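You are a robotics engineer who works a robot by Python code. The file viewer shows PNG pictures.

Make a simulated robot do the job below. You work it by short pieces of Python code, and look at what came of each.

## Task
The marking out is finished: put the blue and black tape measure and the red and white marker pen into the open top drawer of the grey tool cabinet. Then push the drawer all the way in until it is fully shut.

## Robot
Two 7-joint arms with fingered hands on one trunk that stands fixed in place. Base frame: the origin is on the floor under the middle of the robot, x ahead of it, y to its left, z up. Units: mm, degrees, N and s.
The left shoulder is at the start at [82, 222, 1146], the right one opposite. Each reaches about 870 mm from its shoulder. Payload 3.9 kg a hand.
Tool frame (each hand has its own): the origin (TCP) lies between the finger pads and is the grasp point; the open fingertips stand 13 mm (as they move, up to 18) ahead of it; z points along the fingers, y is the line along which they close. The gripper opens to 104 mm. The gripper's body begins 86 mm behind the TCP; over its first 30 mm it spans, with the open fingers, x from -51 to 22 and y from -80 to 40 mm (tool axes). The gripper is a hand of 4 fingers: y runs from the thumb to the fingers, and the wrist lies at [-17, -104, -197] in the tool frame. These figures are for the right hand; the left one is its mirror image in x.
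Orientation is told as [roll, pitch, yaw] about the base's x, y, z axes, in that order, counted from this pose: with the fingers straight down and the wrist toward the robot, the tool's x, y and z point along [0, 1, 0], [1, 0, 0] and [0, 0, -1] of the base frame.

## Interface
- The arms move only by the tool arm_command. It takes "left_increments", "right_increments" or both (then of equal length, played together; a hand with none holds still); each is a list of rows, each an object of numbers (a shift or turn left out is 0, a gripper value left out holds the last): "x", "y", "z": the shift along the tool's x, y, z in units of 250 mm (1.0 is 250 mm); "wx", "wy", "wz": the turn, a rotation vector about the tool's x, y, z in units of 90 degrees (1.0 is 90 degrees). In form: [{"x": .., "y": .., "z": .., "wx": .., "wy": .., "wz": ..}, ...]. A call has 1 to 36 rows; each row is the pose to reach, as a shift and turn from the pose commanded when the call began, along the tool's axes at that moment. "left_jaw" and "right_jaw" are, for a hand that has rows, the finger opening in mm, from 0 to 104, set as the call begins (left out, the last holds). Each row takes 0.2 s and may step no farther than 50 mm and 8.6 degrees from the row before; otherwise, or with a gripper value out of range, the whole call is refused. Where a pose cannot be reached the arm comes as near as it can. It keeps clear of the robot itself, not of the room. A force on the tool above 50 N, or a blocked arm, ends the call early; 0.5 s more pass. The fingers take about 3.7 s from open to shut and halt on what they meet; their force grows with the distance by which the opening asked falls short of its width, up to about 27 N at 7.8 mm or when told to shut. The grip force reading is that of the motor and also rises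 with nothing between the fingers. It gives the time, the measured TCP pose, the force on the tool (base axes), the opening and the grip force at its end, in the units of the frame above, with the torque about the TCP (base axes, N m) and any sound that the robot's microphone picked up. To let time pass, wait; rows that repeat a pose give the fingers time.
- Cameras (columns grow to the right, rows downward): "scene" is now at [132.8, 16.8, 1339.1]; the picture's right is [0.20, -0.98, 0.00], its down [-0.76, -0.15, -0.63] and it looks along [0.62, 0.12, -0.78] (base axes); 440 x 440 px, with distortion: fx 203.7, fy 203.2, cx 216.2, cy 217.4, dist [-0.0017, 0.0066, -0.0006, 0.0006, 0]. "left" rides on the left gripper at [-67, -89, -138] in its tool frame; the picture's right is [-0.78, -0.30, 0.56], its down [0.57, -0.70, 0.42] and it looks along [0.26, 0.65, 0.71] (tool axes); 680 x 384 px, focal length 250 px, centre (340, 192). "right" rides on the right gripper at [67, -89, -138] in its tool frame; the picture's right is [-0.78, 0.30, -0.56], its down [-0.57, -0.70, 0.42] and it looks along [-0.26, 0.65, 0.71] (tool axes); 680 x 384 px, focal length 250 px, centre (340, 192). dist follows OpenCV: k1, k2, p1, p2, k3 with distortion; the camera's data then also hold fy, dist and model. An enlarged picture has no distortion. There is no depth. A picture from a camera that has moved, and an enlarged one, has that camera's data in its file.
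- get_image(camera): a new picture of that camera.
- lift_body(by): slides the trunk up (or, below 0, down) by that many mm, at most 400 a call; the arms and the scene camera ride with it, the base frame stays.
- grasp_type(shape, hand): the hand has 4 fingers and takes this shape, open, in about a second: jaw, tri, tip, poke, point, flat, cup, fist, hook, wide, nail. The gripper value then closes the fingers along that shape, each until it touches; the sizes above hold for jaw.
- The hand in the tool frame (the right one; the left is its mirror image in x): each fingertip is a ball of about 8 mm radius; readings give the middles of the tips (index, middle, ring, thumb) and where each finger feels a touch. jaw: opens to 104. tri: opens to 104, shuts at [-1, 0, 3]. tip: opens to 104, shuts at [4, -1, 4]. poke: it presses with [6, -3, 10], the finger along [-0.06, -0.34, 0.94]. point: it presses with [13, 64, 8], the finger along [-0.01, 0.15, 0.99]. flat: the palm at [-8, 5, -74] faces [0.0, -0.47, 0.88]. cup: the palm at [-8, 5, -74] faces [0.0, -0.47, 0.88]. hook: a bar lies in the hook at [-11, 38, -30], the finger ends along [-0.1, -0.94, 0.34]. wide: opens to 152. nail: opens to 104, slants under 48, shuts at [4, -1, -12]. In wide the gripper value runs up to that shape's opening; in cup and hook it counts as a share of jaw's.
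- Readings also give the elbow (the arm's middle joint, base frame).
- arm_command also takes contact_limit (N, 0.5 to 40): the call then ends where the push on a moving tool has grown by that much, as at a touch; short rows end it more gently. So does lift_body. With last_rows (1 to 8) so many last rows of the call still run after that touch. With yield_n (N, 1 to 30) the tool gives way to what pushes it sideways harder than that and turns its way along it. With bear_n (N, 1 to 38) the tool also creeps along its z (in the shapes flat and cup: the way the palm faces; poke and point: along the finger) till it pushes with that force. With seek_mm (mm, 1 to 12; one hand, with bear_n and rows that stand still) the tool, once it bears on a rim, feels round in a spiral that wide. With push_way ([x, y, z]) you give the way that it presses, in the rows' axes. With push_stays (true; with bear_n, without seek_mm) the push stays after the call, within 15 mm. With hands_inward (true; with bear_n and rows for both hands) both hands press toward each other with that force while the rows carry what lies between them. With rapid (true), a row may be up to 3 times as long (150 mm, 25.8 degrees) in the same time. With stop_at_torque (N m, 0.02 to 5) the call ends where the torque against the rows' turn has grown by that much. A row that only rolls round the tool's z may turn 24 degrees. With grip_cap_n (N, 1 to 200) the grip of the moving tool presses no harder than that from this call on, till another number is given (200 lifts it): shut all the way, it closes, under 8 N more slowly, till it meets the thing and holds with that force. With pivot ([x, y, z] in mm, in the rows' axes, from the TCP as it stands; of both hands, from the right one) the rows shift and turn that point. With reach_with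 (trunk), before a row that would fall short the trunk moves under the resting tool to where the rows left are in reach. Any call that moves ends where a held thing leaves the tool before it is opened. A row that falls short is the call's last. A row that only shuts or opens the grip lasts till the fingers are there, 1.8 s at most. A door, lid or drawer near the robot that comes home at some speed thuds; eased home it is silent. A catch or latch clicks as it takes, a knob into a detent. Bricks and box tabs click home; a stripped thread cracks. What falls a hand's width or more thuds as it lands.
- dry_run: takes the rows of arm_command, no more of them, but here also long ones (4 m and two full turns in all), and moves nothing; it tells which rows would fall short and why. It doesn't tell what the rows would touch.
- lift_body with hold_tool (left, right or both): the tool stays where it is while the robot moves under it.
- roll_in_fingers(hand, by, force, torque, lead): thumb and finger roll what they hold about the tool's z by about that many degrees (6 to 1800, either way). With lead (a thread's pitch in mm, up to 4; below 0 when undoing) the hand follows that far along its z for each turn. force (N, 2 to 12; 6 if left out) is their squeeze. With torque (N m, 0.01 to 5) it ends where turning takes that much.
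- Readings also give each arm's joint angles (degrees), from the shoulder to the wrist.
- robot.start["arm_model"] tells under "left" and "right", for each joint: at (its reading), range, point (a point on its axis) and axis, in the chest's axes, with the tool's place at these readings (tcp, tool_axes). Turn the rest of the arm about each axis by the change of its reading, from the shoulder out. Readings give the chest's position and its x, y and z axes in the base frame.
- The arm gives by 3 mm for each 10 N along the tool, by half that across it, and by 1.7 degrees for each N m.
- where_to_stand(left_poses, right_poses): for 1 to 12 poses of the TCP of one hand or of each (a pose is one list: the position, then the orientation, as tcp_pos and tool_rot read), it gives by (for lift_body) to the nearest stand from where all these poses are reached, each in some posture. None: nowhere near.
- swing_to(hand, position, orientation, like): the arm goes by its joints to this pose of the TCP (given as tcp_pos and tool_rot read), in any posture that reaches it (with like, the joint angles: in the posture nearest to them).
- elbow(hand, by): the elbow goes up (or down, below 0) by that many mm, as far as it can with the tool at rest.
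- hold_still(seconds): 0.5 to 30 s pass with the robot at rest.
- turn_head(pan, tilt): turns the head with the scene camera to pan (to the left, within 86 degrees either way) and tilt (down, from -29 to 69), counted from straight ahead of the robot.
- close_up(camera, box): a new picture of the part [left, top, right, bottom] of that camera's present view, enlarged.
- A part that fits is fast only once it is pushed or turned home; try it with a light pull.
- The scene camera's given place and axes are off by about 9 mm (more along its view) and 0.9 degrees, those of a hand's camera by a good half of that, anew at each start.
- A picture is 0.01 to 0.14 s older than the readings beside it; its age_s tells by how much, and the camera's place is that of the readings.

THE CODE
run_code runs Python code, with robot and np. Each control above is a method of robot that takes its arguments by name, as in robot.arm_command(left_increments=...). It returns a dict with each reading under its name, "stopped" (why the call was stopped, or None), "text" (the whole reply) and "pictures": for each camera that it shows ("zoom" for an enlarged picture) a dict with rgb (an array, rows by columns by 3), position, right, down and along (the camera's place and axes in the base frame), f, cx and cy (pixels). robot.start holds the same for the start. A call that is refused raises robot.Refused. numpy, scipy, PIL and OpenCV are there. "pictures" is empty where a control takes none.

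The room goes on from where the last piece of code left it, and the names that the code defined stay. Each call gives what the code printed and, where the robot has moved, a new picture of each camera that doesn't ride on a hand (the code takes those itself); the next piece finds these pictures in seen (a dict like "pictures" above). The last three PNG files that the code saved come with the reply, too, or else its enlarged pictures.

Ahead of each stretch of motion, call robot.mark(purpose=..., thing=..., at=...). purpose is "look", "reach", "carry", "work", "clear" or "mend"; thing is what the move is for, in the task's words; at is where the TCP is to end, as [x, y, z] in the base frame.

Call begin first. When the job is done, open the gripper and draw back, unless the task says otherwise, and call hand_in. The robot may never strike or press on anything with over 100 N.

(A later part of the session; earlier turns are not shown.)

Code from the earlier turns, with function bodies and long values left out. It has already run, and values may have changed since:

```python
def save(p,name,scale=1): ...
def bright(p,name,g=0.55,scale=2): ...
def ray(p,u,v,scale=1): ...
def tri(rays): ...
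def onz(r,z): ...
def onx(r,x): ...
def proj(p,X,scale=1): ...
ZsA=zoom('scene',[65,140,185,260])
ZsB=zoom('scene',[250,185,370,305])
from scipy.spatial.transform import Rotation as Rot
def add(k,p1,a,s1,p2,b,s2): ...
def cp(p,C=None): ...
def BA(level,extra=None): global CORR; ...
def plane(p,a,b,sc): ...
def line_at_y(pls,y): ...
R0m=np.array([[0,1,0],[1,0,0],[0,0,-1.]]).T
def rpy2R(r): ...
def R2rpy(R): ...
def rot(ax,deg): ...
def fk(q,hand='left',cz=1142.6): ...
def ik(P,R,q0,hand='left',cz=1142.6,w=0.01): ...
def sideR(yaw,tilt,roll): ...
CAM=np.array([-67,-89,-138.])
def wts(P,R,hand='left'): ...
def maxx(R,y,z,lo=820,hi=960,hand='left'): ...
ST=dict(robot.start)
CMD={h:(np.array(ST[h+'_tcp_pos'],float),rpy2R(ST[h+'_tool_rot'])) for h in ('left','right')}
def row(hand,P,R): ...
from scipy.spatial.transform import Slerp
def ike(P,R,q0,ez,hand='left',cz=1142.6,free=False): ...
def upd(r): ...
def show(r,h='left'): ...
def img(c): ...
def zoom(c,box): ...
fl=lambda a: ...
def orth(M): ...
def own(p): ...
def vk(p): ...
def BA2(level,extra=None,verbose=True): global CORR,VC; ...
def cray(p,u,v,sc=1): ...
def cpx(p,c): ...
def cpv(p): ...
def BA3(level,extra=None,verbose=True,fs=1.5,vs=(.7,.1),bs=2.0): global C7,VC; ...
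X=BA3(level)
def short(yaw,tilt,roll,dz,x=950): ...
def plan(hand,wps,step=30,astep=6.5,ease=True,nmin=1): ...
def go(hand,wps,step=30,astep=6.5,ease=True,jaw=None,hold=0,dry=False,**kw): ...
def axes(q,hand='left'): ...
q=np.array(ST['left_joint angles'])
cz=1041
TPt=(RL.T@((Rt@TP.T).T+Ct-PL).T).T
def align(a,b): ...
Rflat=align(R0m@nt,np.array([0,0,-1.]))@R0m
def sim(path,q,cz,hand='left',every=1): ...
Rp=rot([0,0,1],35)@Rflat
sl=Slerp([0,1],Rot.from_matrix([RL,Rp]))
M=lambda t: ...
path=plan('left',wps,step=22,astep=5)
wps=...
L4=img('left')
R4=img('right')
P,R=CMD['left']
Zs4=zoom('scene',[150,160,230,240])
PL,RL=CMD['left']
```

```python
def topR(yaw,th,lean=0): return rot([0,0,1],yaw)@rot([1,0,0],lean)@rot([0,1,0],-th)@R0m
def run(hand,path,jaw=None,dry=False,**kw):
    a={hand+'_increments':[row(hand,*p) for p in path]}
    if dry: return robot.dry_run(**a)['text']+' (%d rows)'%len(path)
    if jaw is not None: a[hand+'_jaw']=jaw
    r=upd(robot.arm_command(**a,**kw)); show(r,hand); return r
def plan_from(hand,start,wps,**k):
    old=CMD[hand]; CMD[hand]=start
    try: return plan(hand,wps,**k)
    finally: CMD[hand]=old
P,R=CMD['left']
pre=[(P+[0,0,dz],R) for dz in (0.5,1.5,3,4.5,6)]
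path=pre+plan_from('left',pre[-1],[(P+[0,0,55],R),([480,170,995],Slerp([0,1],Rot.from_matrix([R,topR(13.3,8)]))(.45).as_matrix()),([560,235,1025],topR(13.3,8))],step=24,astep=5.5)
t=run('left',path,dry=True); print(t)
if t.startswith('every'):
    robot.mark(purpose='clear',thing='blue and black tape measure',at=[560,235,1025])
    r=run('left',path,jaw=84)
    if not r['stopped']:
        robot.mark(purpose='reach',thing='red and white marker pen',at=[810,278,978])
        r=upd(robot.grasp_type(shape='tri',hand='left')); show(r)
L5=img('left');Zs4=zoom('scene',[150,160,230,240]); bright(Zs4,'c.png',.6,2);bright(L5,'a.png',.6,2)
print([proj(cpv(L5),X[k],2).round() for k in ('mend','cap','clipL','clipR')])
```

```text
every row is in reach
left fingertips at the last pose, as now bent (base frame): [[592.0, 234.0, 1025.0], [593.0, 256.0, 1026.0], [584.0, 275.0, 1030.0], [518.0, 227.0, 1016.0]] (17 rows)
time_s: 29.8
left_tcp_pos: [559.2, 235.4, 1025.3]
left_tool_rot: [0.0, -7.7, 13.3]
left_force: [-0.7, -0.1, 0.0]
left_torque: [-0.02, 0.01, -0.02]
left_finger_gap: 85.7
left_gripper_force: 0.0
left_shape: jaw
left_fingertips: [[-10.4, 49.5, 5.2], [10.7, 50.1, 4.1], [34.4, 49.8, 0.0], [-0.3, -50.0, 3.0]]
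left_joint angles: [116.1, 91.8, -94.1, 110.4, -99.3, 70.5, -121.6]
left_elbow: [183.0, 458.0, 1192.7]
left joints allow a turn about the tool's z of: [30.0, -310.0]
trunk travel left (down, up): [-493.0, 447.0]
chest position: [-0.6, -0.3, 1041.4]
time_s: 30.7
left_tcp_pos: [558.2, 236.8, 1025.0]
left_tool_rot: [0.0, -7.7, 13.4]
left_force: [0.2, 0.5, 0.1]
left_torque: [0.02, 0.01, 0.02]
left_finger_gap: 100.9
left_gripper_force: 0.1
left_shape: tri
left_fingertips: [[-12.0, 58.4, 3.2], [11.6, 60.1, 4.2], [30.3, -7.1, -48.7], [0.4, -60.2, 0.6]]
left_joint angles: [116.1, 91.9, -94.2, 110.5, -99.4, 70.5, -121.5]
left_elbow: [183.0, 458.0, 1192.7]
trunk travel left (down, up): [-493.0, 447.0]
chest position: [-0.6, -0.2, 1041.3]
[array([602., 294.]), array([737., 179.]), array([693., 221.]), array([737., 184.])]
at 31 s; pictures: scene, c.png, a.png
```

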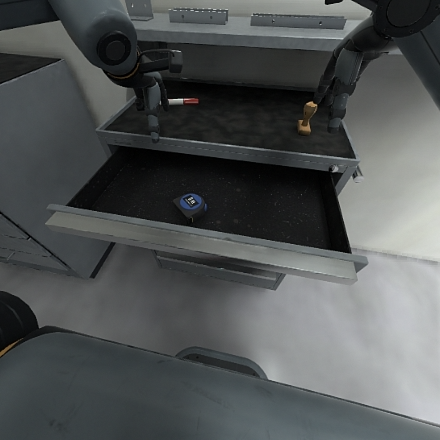

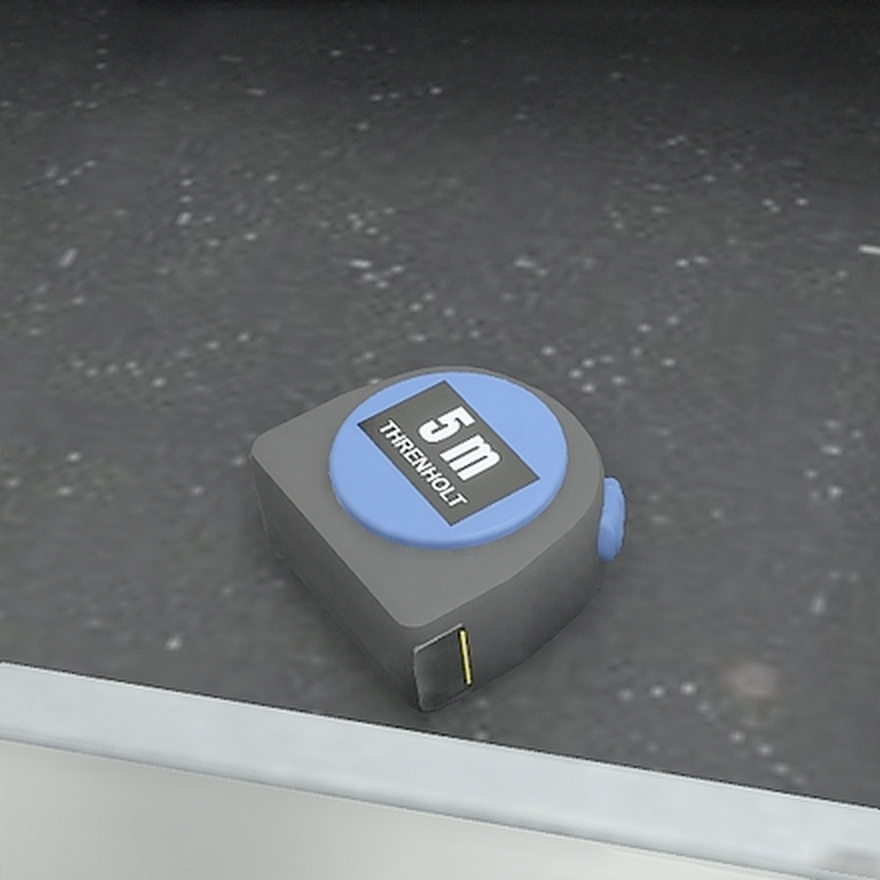

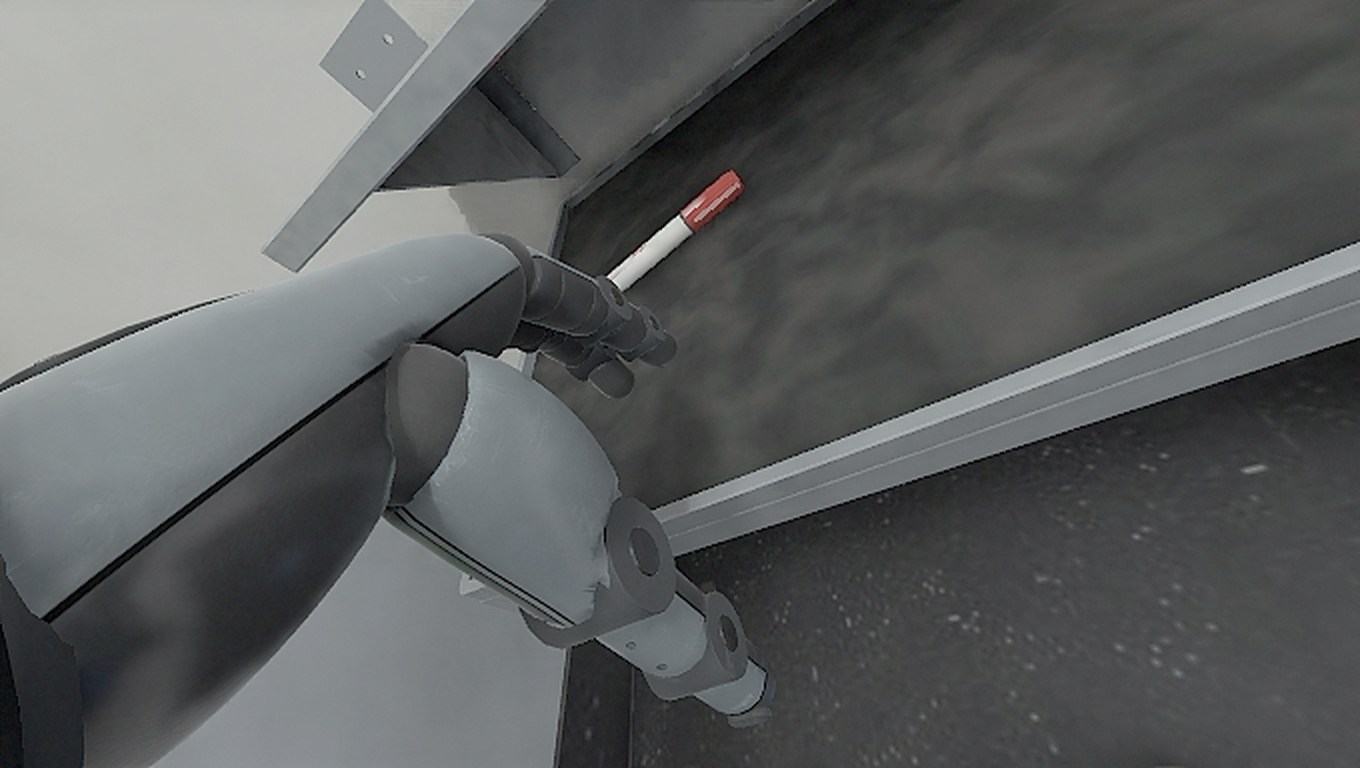

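```python
wps=[([680,252,1009],topR(13.3,16)),([772,269,994],topR(13.3,17)),([807,277,986],topR(13.3,12))]
t=go('left',wps+[([809,277.5,975],topR(13.3,9))],step=20,dry=True); print(t)
if t.startswith('every'):
    r=go('left',wps,step=20,astep=2.5,jaw=38)
L6=img('left');Zs5=zoom('scene',[110,10,230,130]); Zl7=zoom('left',[220,160,480,340]); bright(Zs5,'c.png',.6,2);bright(L6,'a.png',.6,2);bright(Zl7,'b.png',.6,2)
PL,RL=CMD['left']; print([(PL+RL@t).round() for t in ST['left_fingertips']])
print([proj(cpv(Zl7),X[k],2).round() for k in ('mend','cap','clipL','clipR')])
```

```text
every row is in reach
left fingertips at the last pose, as now bent (base frame): [[869.0, 279.0, 981.0], [866.0, 302.0, 981.0], [789.0, 303.0, 1023.0], [752.0, 264.0, 965.0]] (16 rows)
time_s: 34.3
left_tcp_pos: [806.3, 277.4, 986.5]
left_tool_rot: [0.1, -11.7, 13.3]
left_force: [-0.3, 0.2, -0.8]
left_torque: [-0.03, 0.05, -0.02]
left_finger_gap: 38.5
left_gripper_force: 0.0
left_shape: tri
left_fingertips: [[-9.1, 27.3, 4.3], [11.2, 26.2, 3.7], [30.1, -7.1, -54.2], [0.6, -28.5, 3.2]]
left_joint angles: [98.8, 55.0, -91.6, 46.8, -94.0, 50.8, -148.3]
left_elbow: [336.4, 351.6, 1146.1]
left joints allow a turn about the tool's z of: [10.0, -50.0]
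trunk travel left (down, up): [-493.0, 447.0]
chest position: [-0.6, -0.3, 1041.2]
[array([835., 275., 988.]), array([829., 294., 988.]), array([ 782.,  302., 1038.]), array([780., 272., 978.])]
[array([380., 570.]), array([1026.,  146.]), array([803., 344.]), array([1037.,  190.])]
at 34 s; pictures: scene, c.png, a.png, b.png
```

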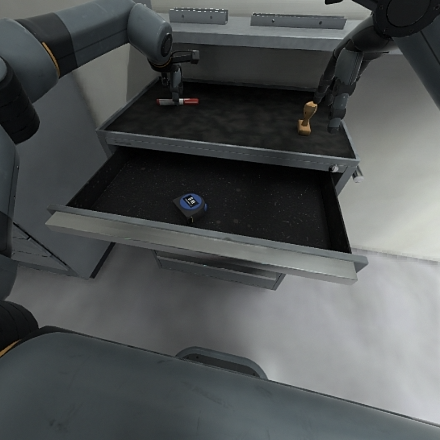

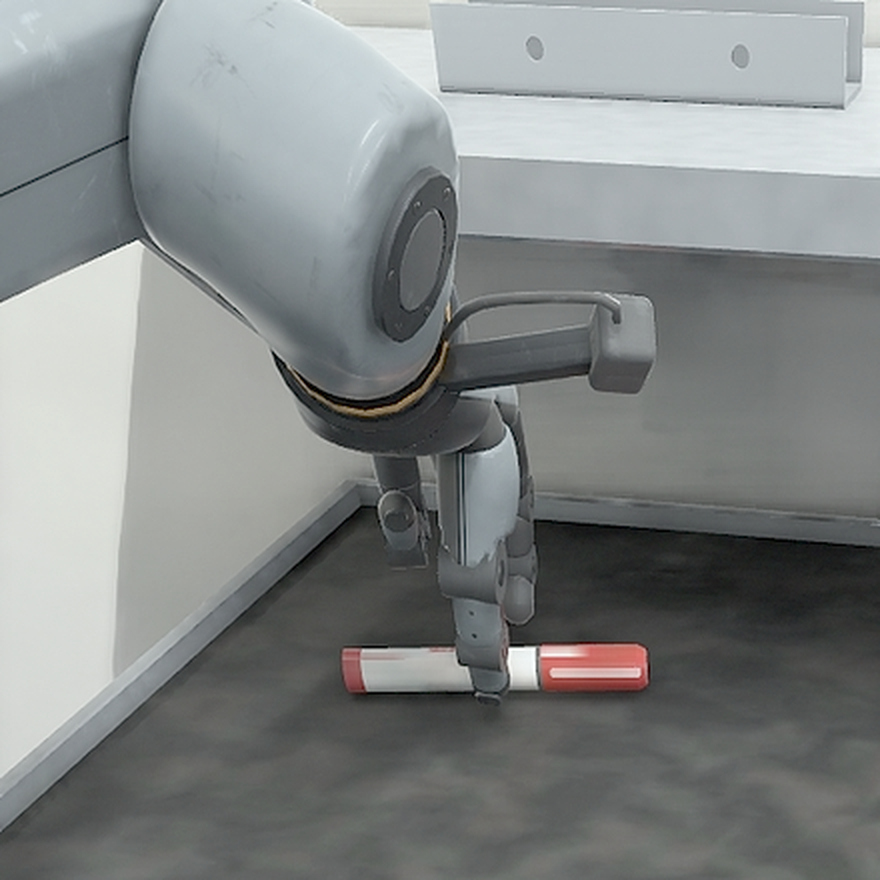

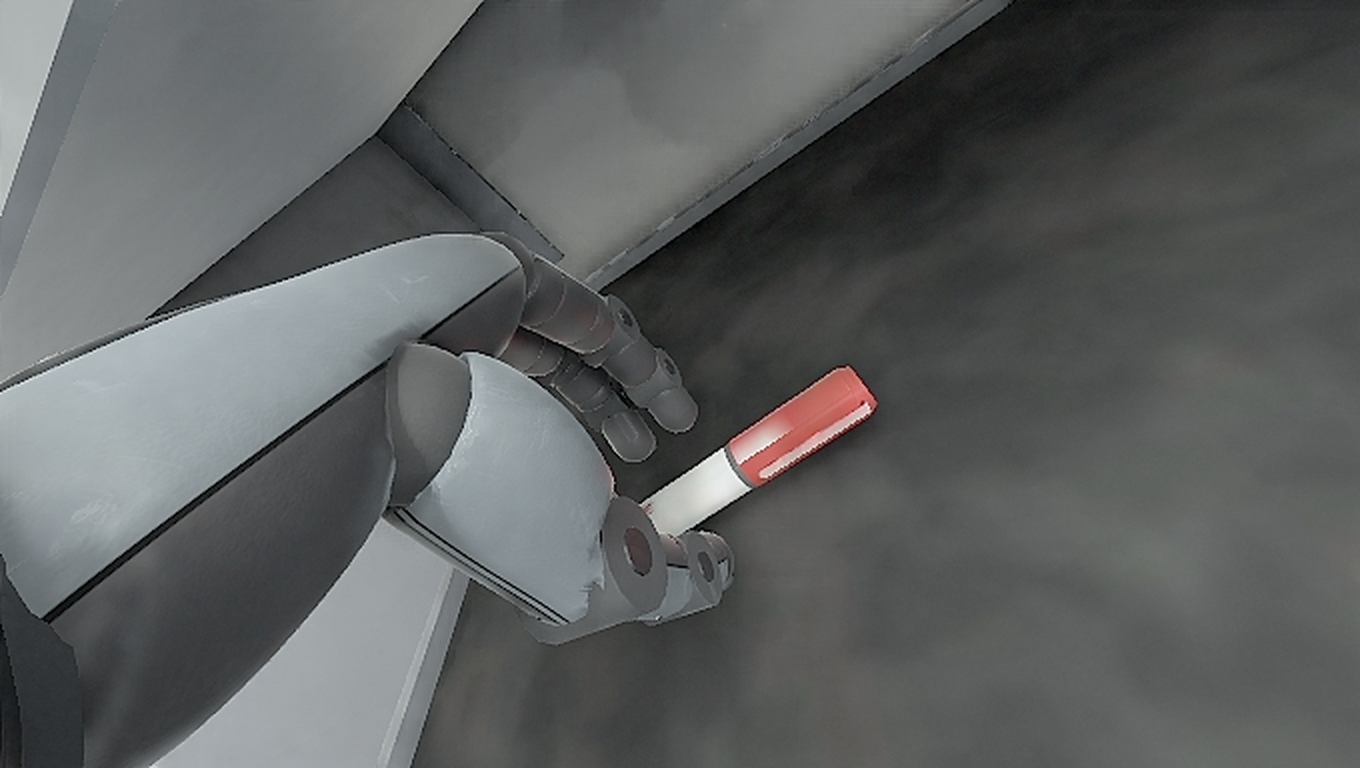

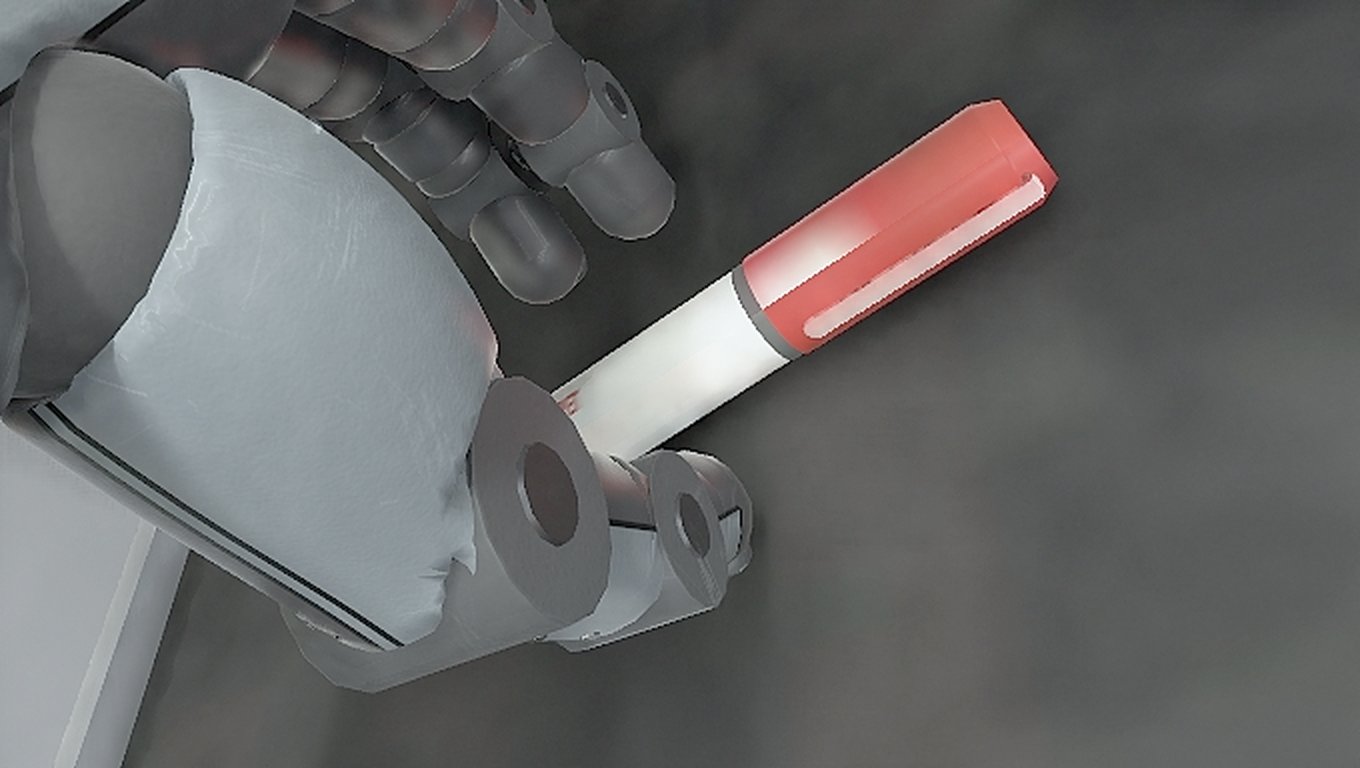

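```python
r=go('left',[([810.5,278,975.5],topR(13.3,7))],step=3,astep=1.5,ease=False,contact_limit=3)
PL,RL=CMD['left']; print([(PL+RL@t).round(1) for t in ST['left_fingertips']])
if PL[2]<980:
    r=upd(robot.arm_command(left_increments=[{}],left_jaw=0,grip_cap_n=9)); show(r)
PL,RL=CMD['left']; print([(PL+RL@t).round(1) for t in ST['left_fingertips']])
Zs5=zoom('scene',[140,60,214,134]); Zl7=zoom('left',[220,160,480,340]); bright(Zs5,'c.png',.6,2);bright(Zl7,'b.png',.6,2)
```

```text
time_s: 35.7
left_tcp_pos: [811.9, 277.5, 976.9]
left_tool_rot: [-0.1, -7.1, 13.3]
left_force: [0.1, -0.2, 1.7]
left_torque: [0.01, 0.05, -0.01]
left_finger_gap: 38.3
left_gripper_force: 0.1
left_shape: tri
left_fingertips: [[-9.1, 27.3, 4.3], [11.2, 26.2, 3.7], [30.1, -7.1, -54.2], [-0.5, -27.2, 3.8]]
left_touch: [-, -, -, [-4.3, -30.9, 12.5]]
left_joint angles: [97.0, 49.8, -89.4, 36.6, -89.1, 54.5, -156.1]
left_elbow: [348.1, 332.8, 1133.3]
left joints allow a turn about the tool's z of: [10.0, -40.0]
trunk travel left (down, up): [-493.0, 447.0]
chest position: [-0.9, -0.4, 1041.3]
[array([840.9, 275. , 976. ]), array([835.1, 294.5, 976.4]), array([ 791.6,  303.7, 1029.8]), array([786.2, 270.9, 969.8])]
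time_s: 37.6
left_tcp_pos: [812.2, 277.6, 976.4]
left_tool_rot: [-0.1, -7.4, 13.3]
left_force: [-0.8, -0.7, 1.8]
left_mean force: [-0.2, -0.2, 1.41]
left_torque: [0.01, -0.02, 0.02]
left_finger_gap: 9.7
left_gripper_force: 9.0
left_shape: tri
left_fingertips: [[-7.3, 11.0, 3.3], [10.9, 10.8, 3.9], [29.7, -7.1, -59.3], [0.0, -16.7, 3.2]]
left_touch: [[-7.8, 4.9, 4.9], [11.2, 5.7, 4.6], -, [0.4, -11.5, 4.5]]
left_joint angles: [97.0, 49.9, -89.5, 36.8, -89.2, 54.3, -155.9]
left_elbow: [348.1, 332.8, 1133.3]
left joints allow a turn about the tool's z of: [10.0, -40.0]
trunk travel left (down, up): [-493.0, 447.0]
chest position: [-0.8, -0.4, 1041.2]
[array([824.9, 273.1, 974.6]), array([820.6, 290.8, 973.9]), array([ 791.1,  303.2, 1034.2]), array([796.5, 273.9, 971.1])]
at 38 s; pictures: scene, c.png, b.png
```

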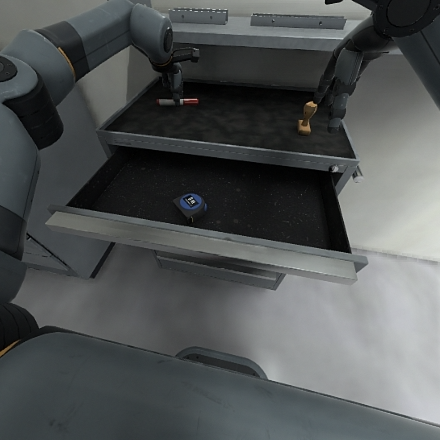

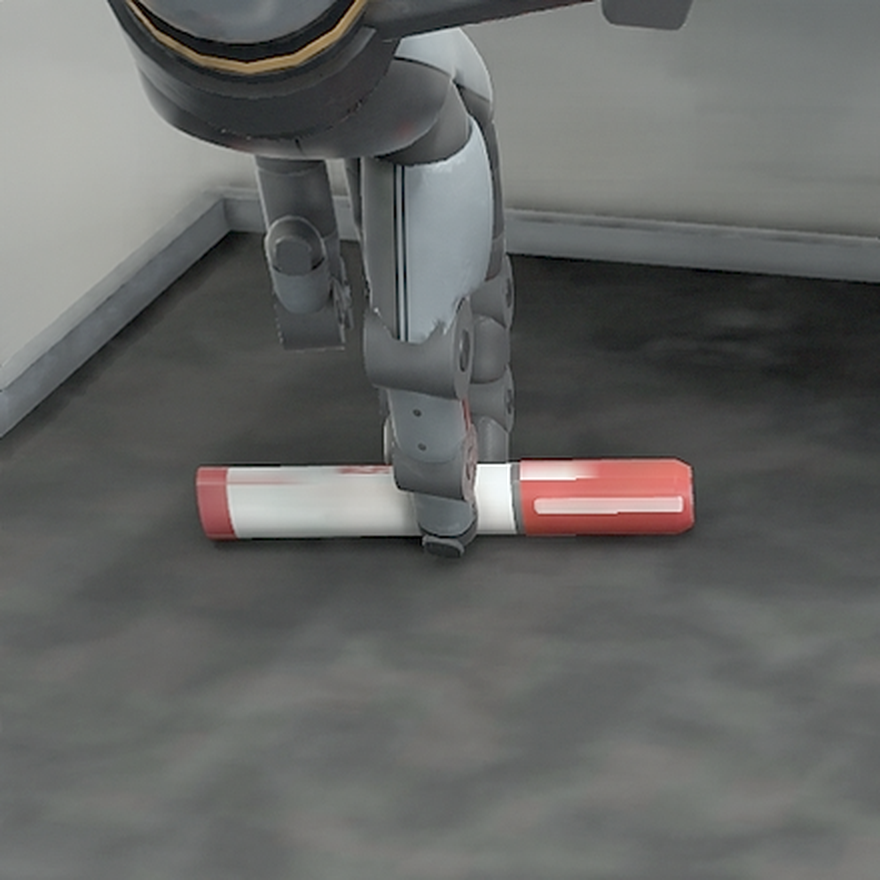

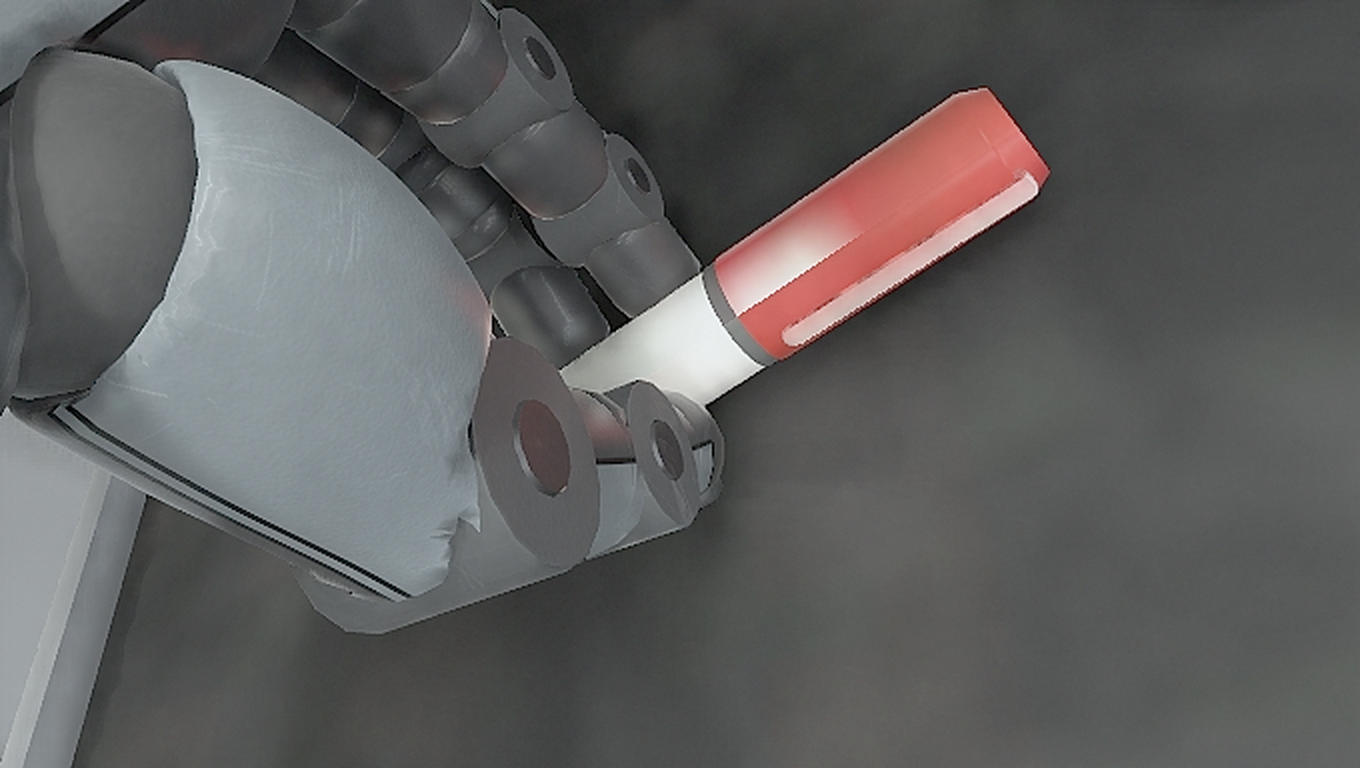

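```python
PL,RL=CMD['left']
wps=[([804,277,986],topR(13.3,8)),([745,278,1010],topR(13.3,8)),([580,282,1010],topR(12,0)),([500,285,970],topR(10,-3)),([490,285,884],topR(10,-3))]
path=plan('left',wps,step=24,astep=4)
sim(path,np.array(ST['left_joint angles']),1041,every=2)
print(run('left',path+[(np.array([490,285,866.]),topR(10,-3))],dry=True))
```

```text
[807. 277. 983.] [-0. -8. 13.] [  98.   51.  -90.   40.  -90.   54. -154.] 0.0 el [ 344.  338. 1138.] wr [ 677.  264. 1164.]
[ 773.  277. 1004.] [-0. -8. 13.] [ 101.   60.  -91.   54.  -93.   57. -148.] 0.0 el [ 317.  371. 1159.] wr [ 642.  264. 1184.]
[ 728.  278. 1010.] [ 0. -7. 13.] [ 104.   69.  -92.   68.  -94.   59. -142.] 0.0 el [ 286.  402. 1172.] wr [ 599.  265. 1192.]
[ 682.  279. 1010.] [ 0. -5. 13.] [ 105.   77.  -92.   79.  -94.   62. -139.] 0.0 el [ 256.  426. 1177.] wr [ 560.  269. 1197.]
[ 635.  280. 1010.] [ 0. -3. 12.] [ 107.   84.  -92.   89.  -93.   66. -137.] 0.0 el [ 226.  446. 1179.] wr [ 520.  272. 1201.]
[ 589.  282. 1010.] [ 0. -0. 12.] [ 108.   91.  -91.   98.  -92.   69. -136.] 0.0 el [ 196.  462. 1178.] wr [ 482.  276. 1206.]
[ 541.  283. 1001.] [ 0.  1. 11.] [ 108.   98.  -91.  107.  -91.   70. -136.] 0.0 el [ 160.  477. 1172.] wr [ 439.  280. 1200.]
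[502. 285. 975.] [ 0.  3. 10.] [ 107.  105.  -92.  116.  -91.   69. -135.] 0.0 el [ 130.  487. 1162.] wr [ 406.  285. 1176.]
[493. 285. 939.] [ 0.  3. 10.] [ 105.  106.  -94.  120.  -94.   65. -133.] 0.0 el [ 124.  489. 1157.] wr [ 398.  285. 1141.]
[490. 285. 894.] [ 0.  3. 10.] [ 101.  106.  -97.  122. -100.   60. -129.] 0.0 el [ 127.  490. 1153.] wr [ 395.  285. 1096.]
[490. 285. 884.] [ 0.  3. 10.] [ 100.  105.  -98.  122. -101.   59. -128.] 0.0 el [ 129.  491. 1152.] wr [ 394.  285. 1086.]
every row is in reach
left fingertips at the last pose, as now bent (base frame): [[502.0, 279.0, 861.0], [498.0, 297.0, 861.0], [481.0, 313.0, 925.0], [473.0, 282.0, 863.0]] (21 rows)
at 38 s; pictures: scene
```

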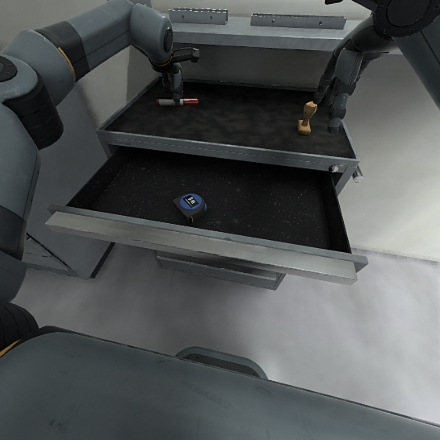

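```python
robot.mark(purpose='carry',thing='red and white marker pen',at=[490,285,867])
wps=[([802,277,985],topR(13.3,9)),([745,278,999],topR(13.3,9)),([590,282,1010],topR(12,3)),([500,285,970],topR(10,0)),([490,285,882],topR(10,0))]
r=go('left',wps,step=24,astep=4)
if not r['stopped'] and r['left_finger_gap']>5:
    P,R=CMD['left']
    r=go('left',[([P[0],P[1],864],R)],step=3,ease=False,contact_limit=2)
PL,RL=CMD['left']; print([(PL+RL@t).round(1) for t in ST['left_fingertips']])
Zs5=zoom('scene',[80,120,220,260]); L7=img('left'); bright(Zs5,'c.png',.6,2);bright(L7,'b.png',.6,2)
```

```text
time_s: 42.1
left_tcp_pos: [489.9, 284.3, 881.4]
left_tool_rot: [0.0, 0.1, 10.2]
left_force: [-0.6, 0.0, -0.6]
left_torque: [0.01, 0.0, 0.0]
left_finger_gap: 7.9
left_gripper_force: 8.6
left_shape: tri
left_fingertips: [[-8.5, 10.1, 3.0], [11.2, 10.0, 4.4], [30.3, -3.3, -63.5], [0.0, -16.7, 3.2]]
left_touch: [[-7.8, 5.2, 6.2], [10.6, 6.1, 5.0], -, [-0.1, -10.6, 5.0]]
left_joint angles: [97.5, 106.6, -95.4, 124.6, -104.6, 57.7, -124.6]
left_elbow: [125.6, 489.7, 1147.9]
left joints allow a turn about the tool's z of: [20.0, -320.0]
trunk travel left (down, up): [-493.0, 447.0]
chest position: [0.2, 0.1, 1040.0]
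time_s: 43.9
left_tcp_pos: [490.9, 284.3, 868.3]
left_tool_rot: [0.1, 0.0, 10.3]
left_force: [-0.7, 0.0, 1.3]
left_torque: [-0.01, 0.03, 0.05]
left_finger_gap: 7.9
left_gripper_force: 9.6
left_shape: tri
left_fingertips: [[-8.2, 10.9, 4.2], [11.2, 10.0, 4.4], [30.3, -3.3, -63.5], [0.0, -16.7, 3.2]]
left_touch: [[-8.1, 5.0, 6.3], [11.4, 4.4, 5.1], -, [0.3, -11.0, 4.9]]
left_joint angles: [96.0, 105.9, -95.8, 124.8, -106.5, 56.4, -122.9]
left_elbow: [127.6, 492.0, 1149.4]
left joints allow a turn about the tool's z of: [20.0, -320.0]
trunk travel left (down, up): [-493.0, 447.0]
chest position: [0.1, -0.0, 1039.9]
stopped in row 6 (left hand): the force on the tool changed by as much as was asked; the commanded pose now lies on the row's line, as far along as the tool got
[array([503.1, 278.2, 864.1]), array([498.7, 297.1, 863.9]), array([482.3, 313.4, 931.9]), array([474.5, 281.3, 865.1])]
at 44 s; pictures: scene, c.png, b.png
```

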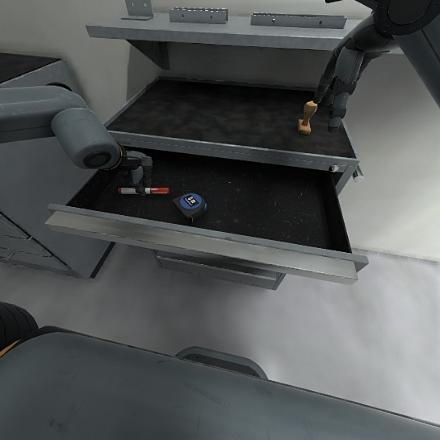

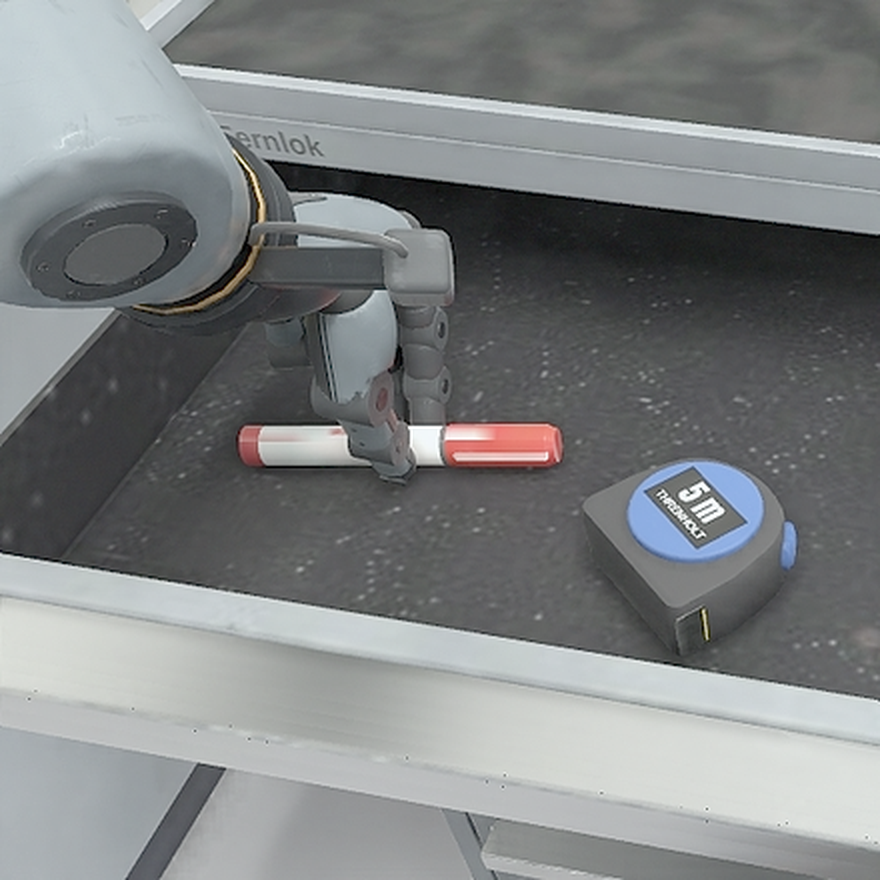

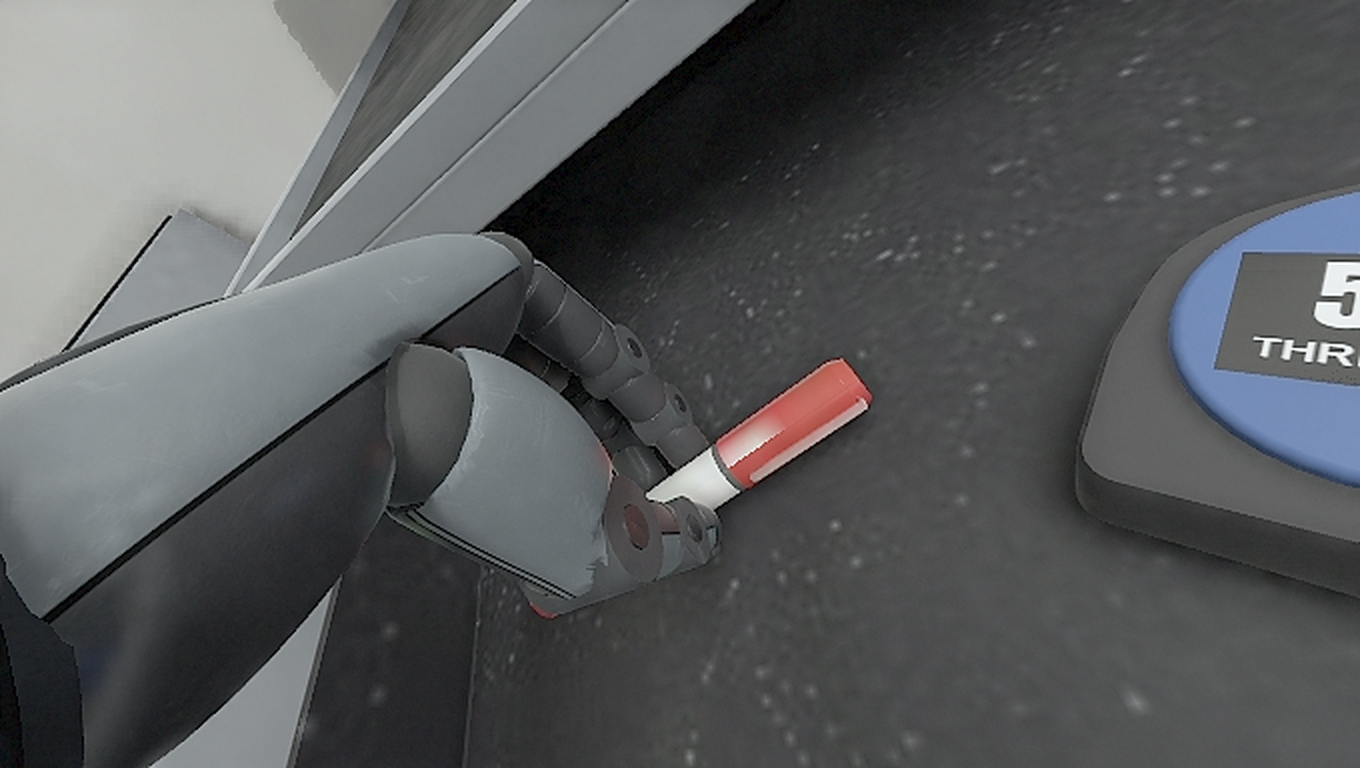

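```python
ZsD=zoom('scene',[30,180,110,260]); ZsE=zoom('scene',[300,225,380,305]); ZsF=zoom('scene',[130,215,310,395])
bright(ZsD,'a.png',.8,2);bright(ZsE,'b.png',.8,2);bright(ZsF,'c.png',.7,2.5)
```

```text
at 44 s; pictures: a.png, b.png, c.png
```

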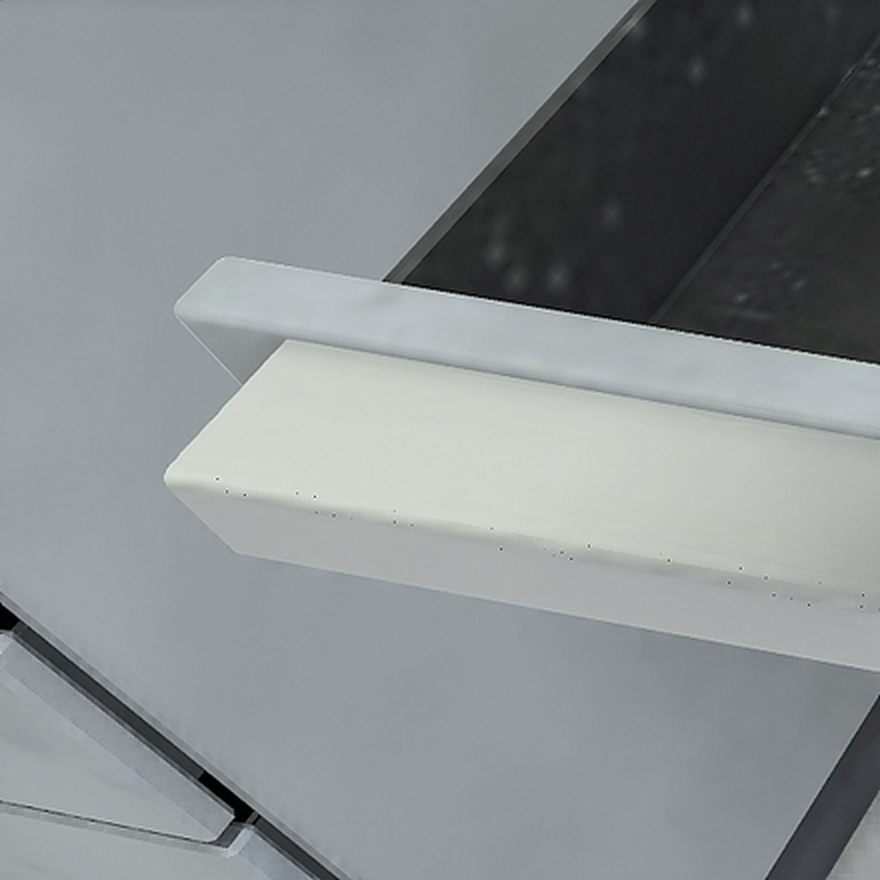

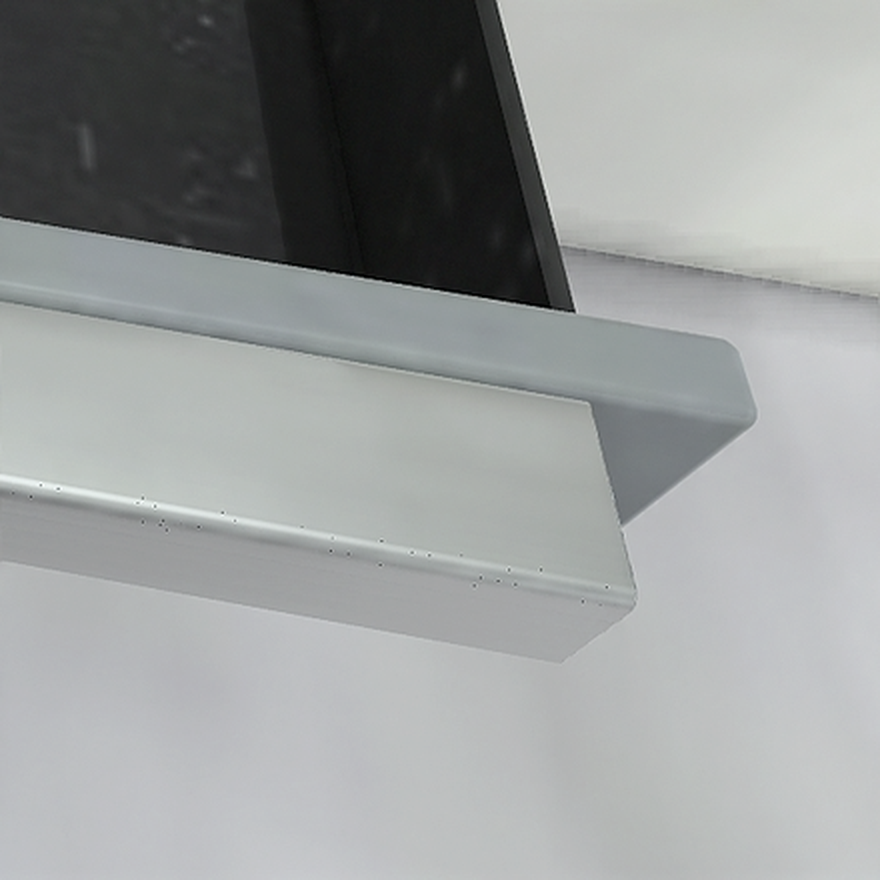

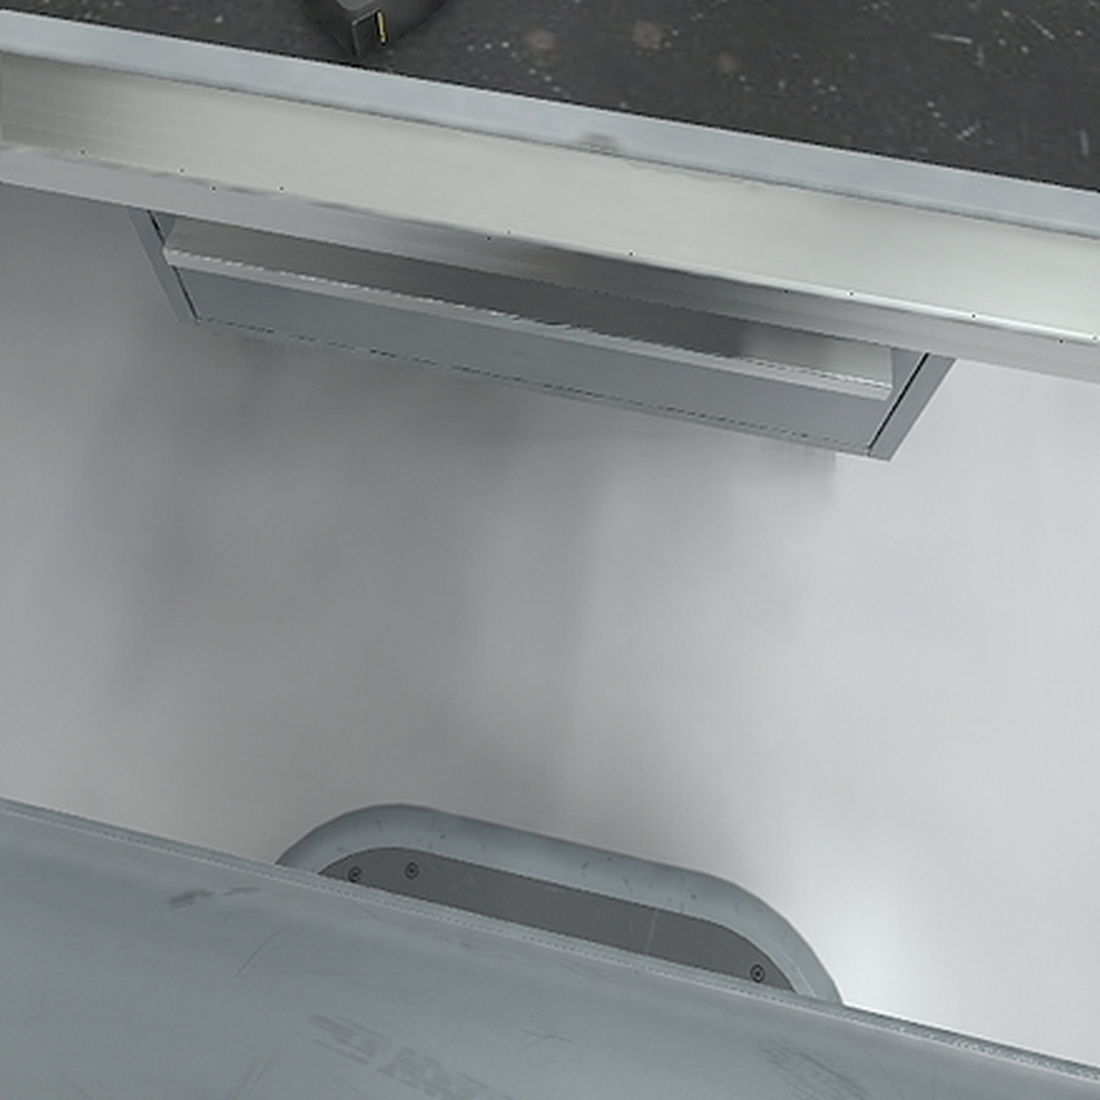

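```python
for nm,a,b in [('FLin',(97,839),(221,256)),('FLout',(66,882),(174,311)),('hL root',(143,904),(283,340)),('hL',(71,1008),(164,478)),('hL low',(113,1053),(237,553))]: print(nm,tri([cray(ZsA,*a,2.5),cray(ZsD,*b,2)]),onz(cray(ZsD,*b,2),932))
for nm,a,b in [('FRin',(817,864),(737,342)),('FRout',(829,922),(757,420)),('hR root',(716,909),(590,403)),('hR',(735,1053),(637,603)),('hR low',(693,1087),(562,662))]: print(nm,tri([cray(ZsB,*a,2.5),cray(ZsE,*b,2)]),onz(cray(ZsE,*b,2),932))
print([onx(cray(ZsE,*b,2),x) for b,x in (((590,403),329),((637,603),297),((562,662),297))])
print([onx(cray(ZsD,*b,2),x) for b,x in (((283,340),331),((164,478),299),((237,553),299))])
print('chest edge',[onz(cray(ZsF,550,935,2.5),z) for z in (1150,1100,1050,1000)])
print('lower handle',[onx(cray(ZsF,*b,2.5),x) for b,x in (((890,349),581),((891,386),549),((926,354),581),((167,250),549))])
```

```text
FLin (array([345.1, 411.6, 933.5]), [0.2, 0.2]) [346.3 413.5 932. ]
FLout (array([331.8, 412.4, 931.9]), [0.3, 0.3]) [332.  412.1 932. ]
hL root (array([330.4, 389.3, 930.5]), [0.4, 0.4]) [329.8 387.2 932. ]
hL (array([299. , 390.3, 928. ]), [0.1, 0.1]) [296.9 385.5 932. ]
hL low (array([298.2, 390.4, 905.9]), [0.2, 0.2]) [285.1 361.6 932. ]
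FRin (array([ 346.9, -214. ,  932. ]), [0.0, 0.0]) [ 346.8 -214.   932. ]
FRout (array([ 334.2, -215.3,  929.7]), [0.2, 0.2]) [ 332.8 -213.5  932. ]
hR root (array([ 332.2, -190.1,  929.5]), [0.1, 0.1]) [ 330.7 -188.4  932. ]
hR (array([ 299. , -189.6,  929.4]), [0.0, 0.0]) [ 297.6 -188.   932. ]
hR low (array([ 297.4, -188.6,  909.6]), [0.1, 0.1]) [ 286.  -175.2  932. ]
[array([ 329. , -186.8,  934.6]), array([ 297. , -187.3,  933.1]), array([ 297. , -188. ,  910.4])]
[array([331. , 389.4, 930.1]), array([299. , 390.1, 928.1]), array([299. , 391.6, 904.7])]
chest edge [array([ 129.6,   12.3, 1150. ]), array([ 132.2,   11.7, 1100. ]), array([ 134.8,   11. , 1050. ]), array([ 137.4,   10.3, 1000. ])]
lower handle [array([ 581. , -188.5,  346.8]), array([ 549. , -188.8,  350.9]), array([ 581. , -215.1,  349.5]), array([549. , 388.2, 349.1])]
at 44 s; pictures: none, as the robot has not moved
```

```python
P,R=CMD['left']
pre=[(P+[0,0,dz],R) for dz in (0,0.3,0.6,1,2)]
path=pre+plan_from('left',pre[-1],[(P+[-2,0,50],R),([475,330,1000],topR(6,0)),([465,400,1060],topR(0,0))],step=30,astep=5)
t=run('left',path,dry=True); print(t)
if t.startswith('every'):
    robot.mark(purpose='clear',thing='red and white marker pen',at=[465,400,1060])
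    r=run('left',path,jaw=40)
Rpush=topR(0,-25)
wpsR=[([370,-10,1015],topR(0,-8)),([250,60,972],topR(0,-22)),([222,75,935],Rpush),([220,78,900],Rpush)]
path=plan('right',wpsR,step=28,astep=4)
qq=sim(path,np.array(ST['right_joint angles']),1041,hand='right',every=2)
more=[(np.array([x,78,900.]),Rpush) for x in range(250,510,40)]
sim(more,qq,1041,hand='right',every=2)
print(run('right',path+more,dry=True))
Zs5=zoom('scene',[80,120,220,260]); L7=img('left'); bright(Zs5,'c.png',.6,2);bright(L7,'b.png',.6,2)
```

```text
every row is in reach
left fingertips at the last pose, as now bent (base frame): [[476.0, 392.0, 1056.0], [475.0, 411.0, 1056.0], [461.0, 431.0, 1124.0], [448.0, 401.0, 1057.0]] (15 rows)
time_s: 48.6
left_tcp_pos: [466.1, 400.7, 1061.6]
left_tool_rot: [-0.2, 0.0, -0.1]
left_force: [0.0, 0.3, 0.3]
left_torque: [0.03, 0.02, -0.01]
left_finger_gap: 38.2
left_gripper_force: 0.0
left_shape: tri
left_fingertips: [[-9.2, 27.7, 5.0], [11.6, 26.9, 3.7], [30.6, -6.8, -53.9], [0.2, -28.9, 3.1]]
left_joint angles: [110.7, 121.5, -89.5, 105.5, -75.8, 73.1, -172.5]
left_elbow: [47.4, 494.6, 1139.6]
left joints allow a turn about the tool's z of: [0.0, -80.0]
trunk travel left (down, up): [-493.0, 447.0]
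chest position: [0.2, 0.1, 1040.2]
[ 534. -107. 1082.] [0. 0. 0.] [  72.   49.  -29.  119.   64. -115.   65.] 0.0 el [ 337. -370. 1046.] wr [ 431. -124. 1280.]
[ 495.  -84. 1066.] [0. 2. 0.] [  74.   52.  -32.  126.   70. -115.   74.] 0.0 el [ 333. -377. 1056.] wr [ 399. -101. 1266.]
[ 451.  -58. 1047.] [0. 4. 0.] [  76.   53.  -35.  133.   77. -115.   84.] 0.0 el [ 334. -376. 1069.] wr [ 362.  -75. 1251.]
[ 407.  -32. 1029.] [0. 6. 0.] [  80.   52.  -39.  138.   83. -115.   95.] 0.0 el [ 340. -365. 1081.] wr [ 325.  -49. 1236.]
[ 363.   -6. 1012.] [0. 9. 0.] [  84.   48.  -42.  141.   88. -115.  105.] 0.0 el [ 350. -345. 1092.] wr [ 290.  -22. 1223.]
[315.  22. 998.] [ 0. 14.  0.] [  87.   42.  -44.  142.   96. -115.  115.] 0.0 el [ 363. -312. 1098.] wr [ 262.    6. 1214.]
[270.  49. 983.] [ 0. 19.  0.] [  90.   35.  -46.  142.  100. -113.  124.] 0.0 el [ 373. -276. 1099.] wr [ 236.   32. 1203.]
[231.  70. 954.] [ 0. 24.  0.] [  90.   29.  -50.  142.  100. -110.  131.] 0.0 el [ 378. -247. 1089.] wr [ 214.   53. 1176.]
[220.  78. 910.] [ 0. 25.  0.] [  85.   26.  -57.  144.   92. -109.  133.] 0.1 el [ 380. -237. 1054.] wr [ 209.   61. 1132.]
[220.  78. 900.] [ 0. 25.  0.] [  78.   21.  -57.  144.   86. -115.  133.] 0.7 el [ 377. -228. 1013.] wr [ 209.   62. 1122.]
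[250.  78. 900.] [ 0. 25.  0.] [  77.   24.  -57.  141.   84. -114.  126.] 0.0 el [ 376. -244. 1012.] wr [ 238.   61. 1122.]
[330.  78. 900.] [ 0. 25.  0.] [  76.   30.  -57.  132.   80. -111.  111.] 0.0 el [ 373. -270. 1015.] wr [ 318.   61. 1122.]
[410.  78. 900.] [ 0. 25.  0.] [  77.   31.  -57.  119.   77. -107.   98.] 0.0 el [ 373. -276. 1022.] wr [ 398.   61. 1122.]
[490.  78. 900.] [ 0. 25.  0.] [  80.   29.  -59.  104.   75. -103.   85.] 0.0 el [ 376. -264. 1033.] wr [ 478.   61. 1122.]
every row is in reach
right fingertips at the last pose, as now bent (base frame): [[543.0, 89.0, 872.0], [543.0, 66.0, 871.0], [545.0, 42.0, 874.0], [436.0, 77.0, 924.0]] (25 rows)
at 49 s; pictures: scene, c.png, b.png
```

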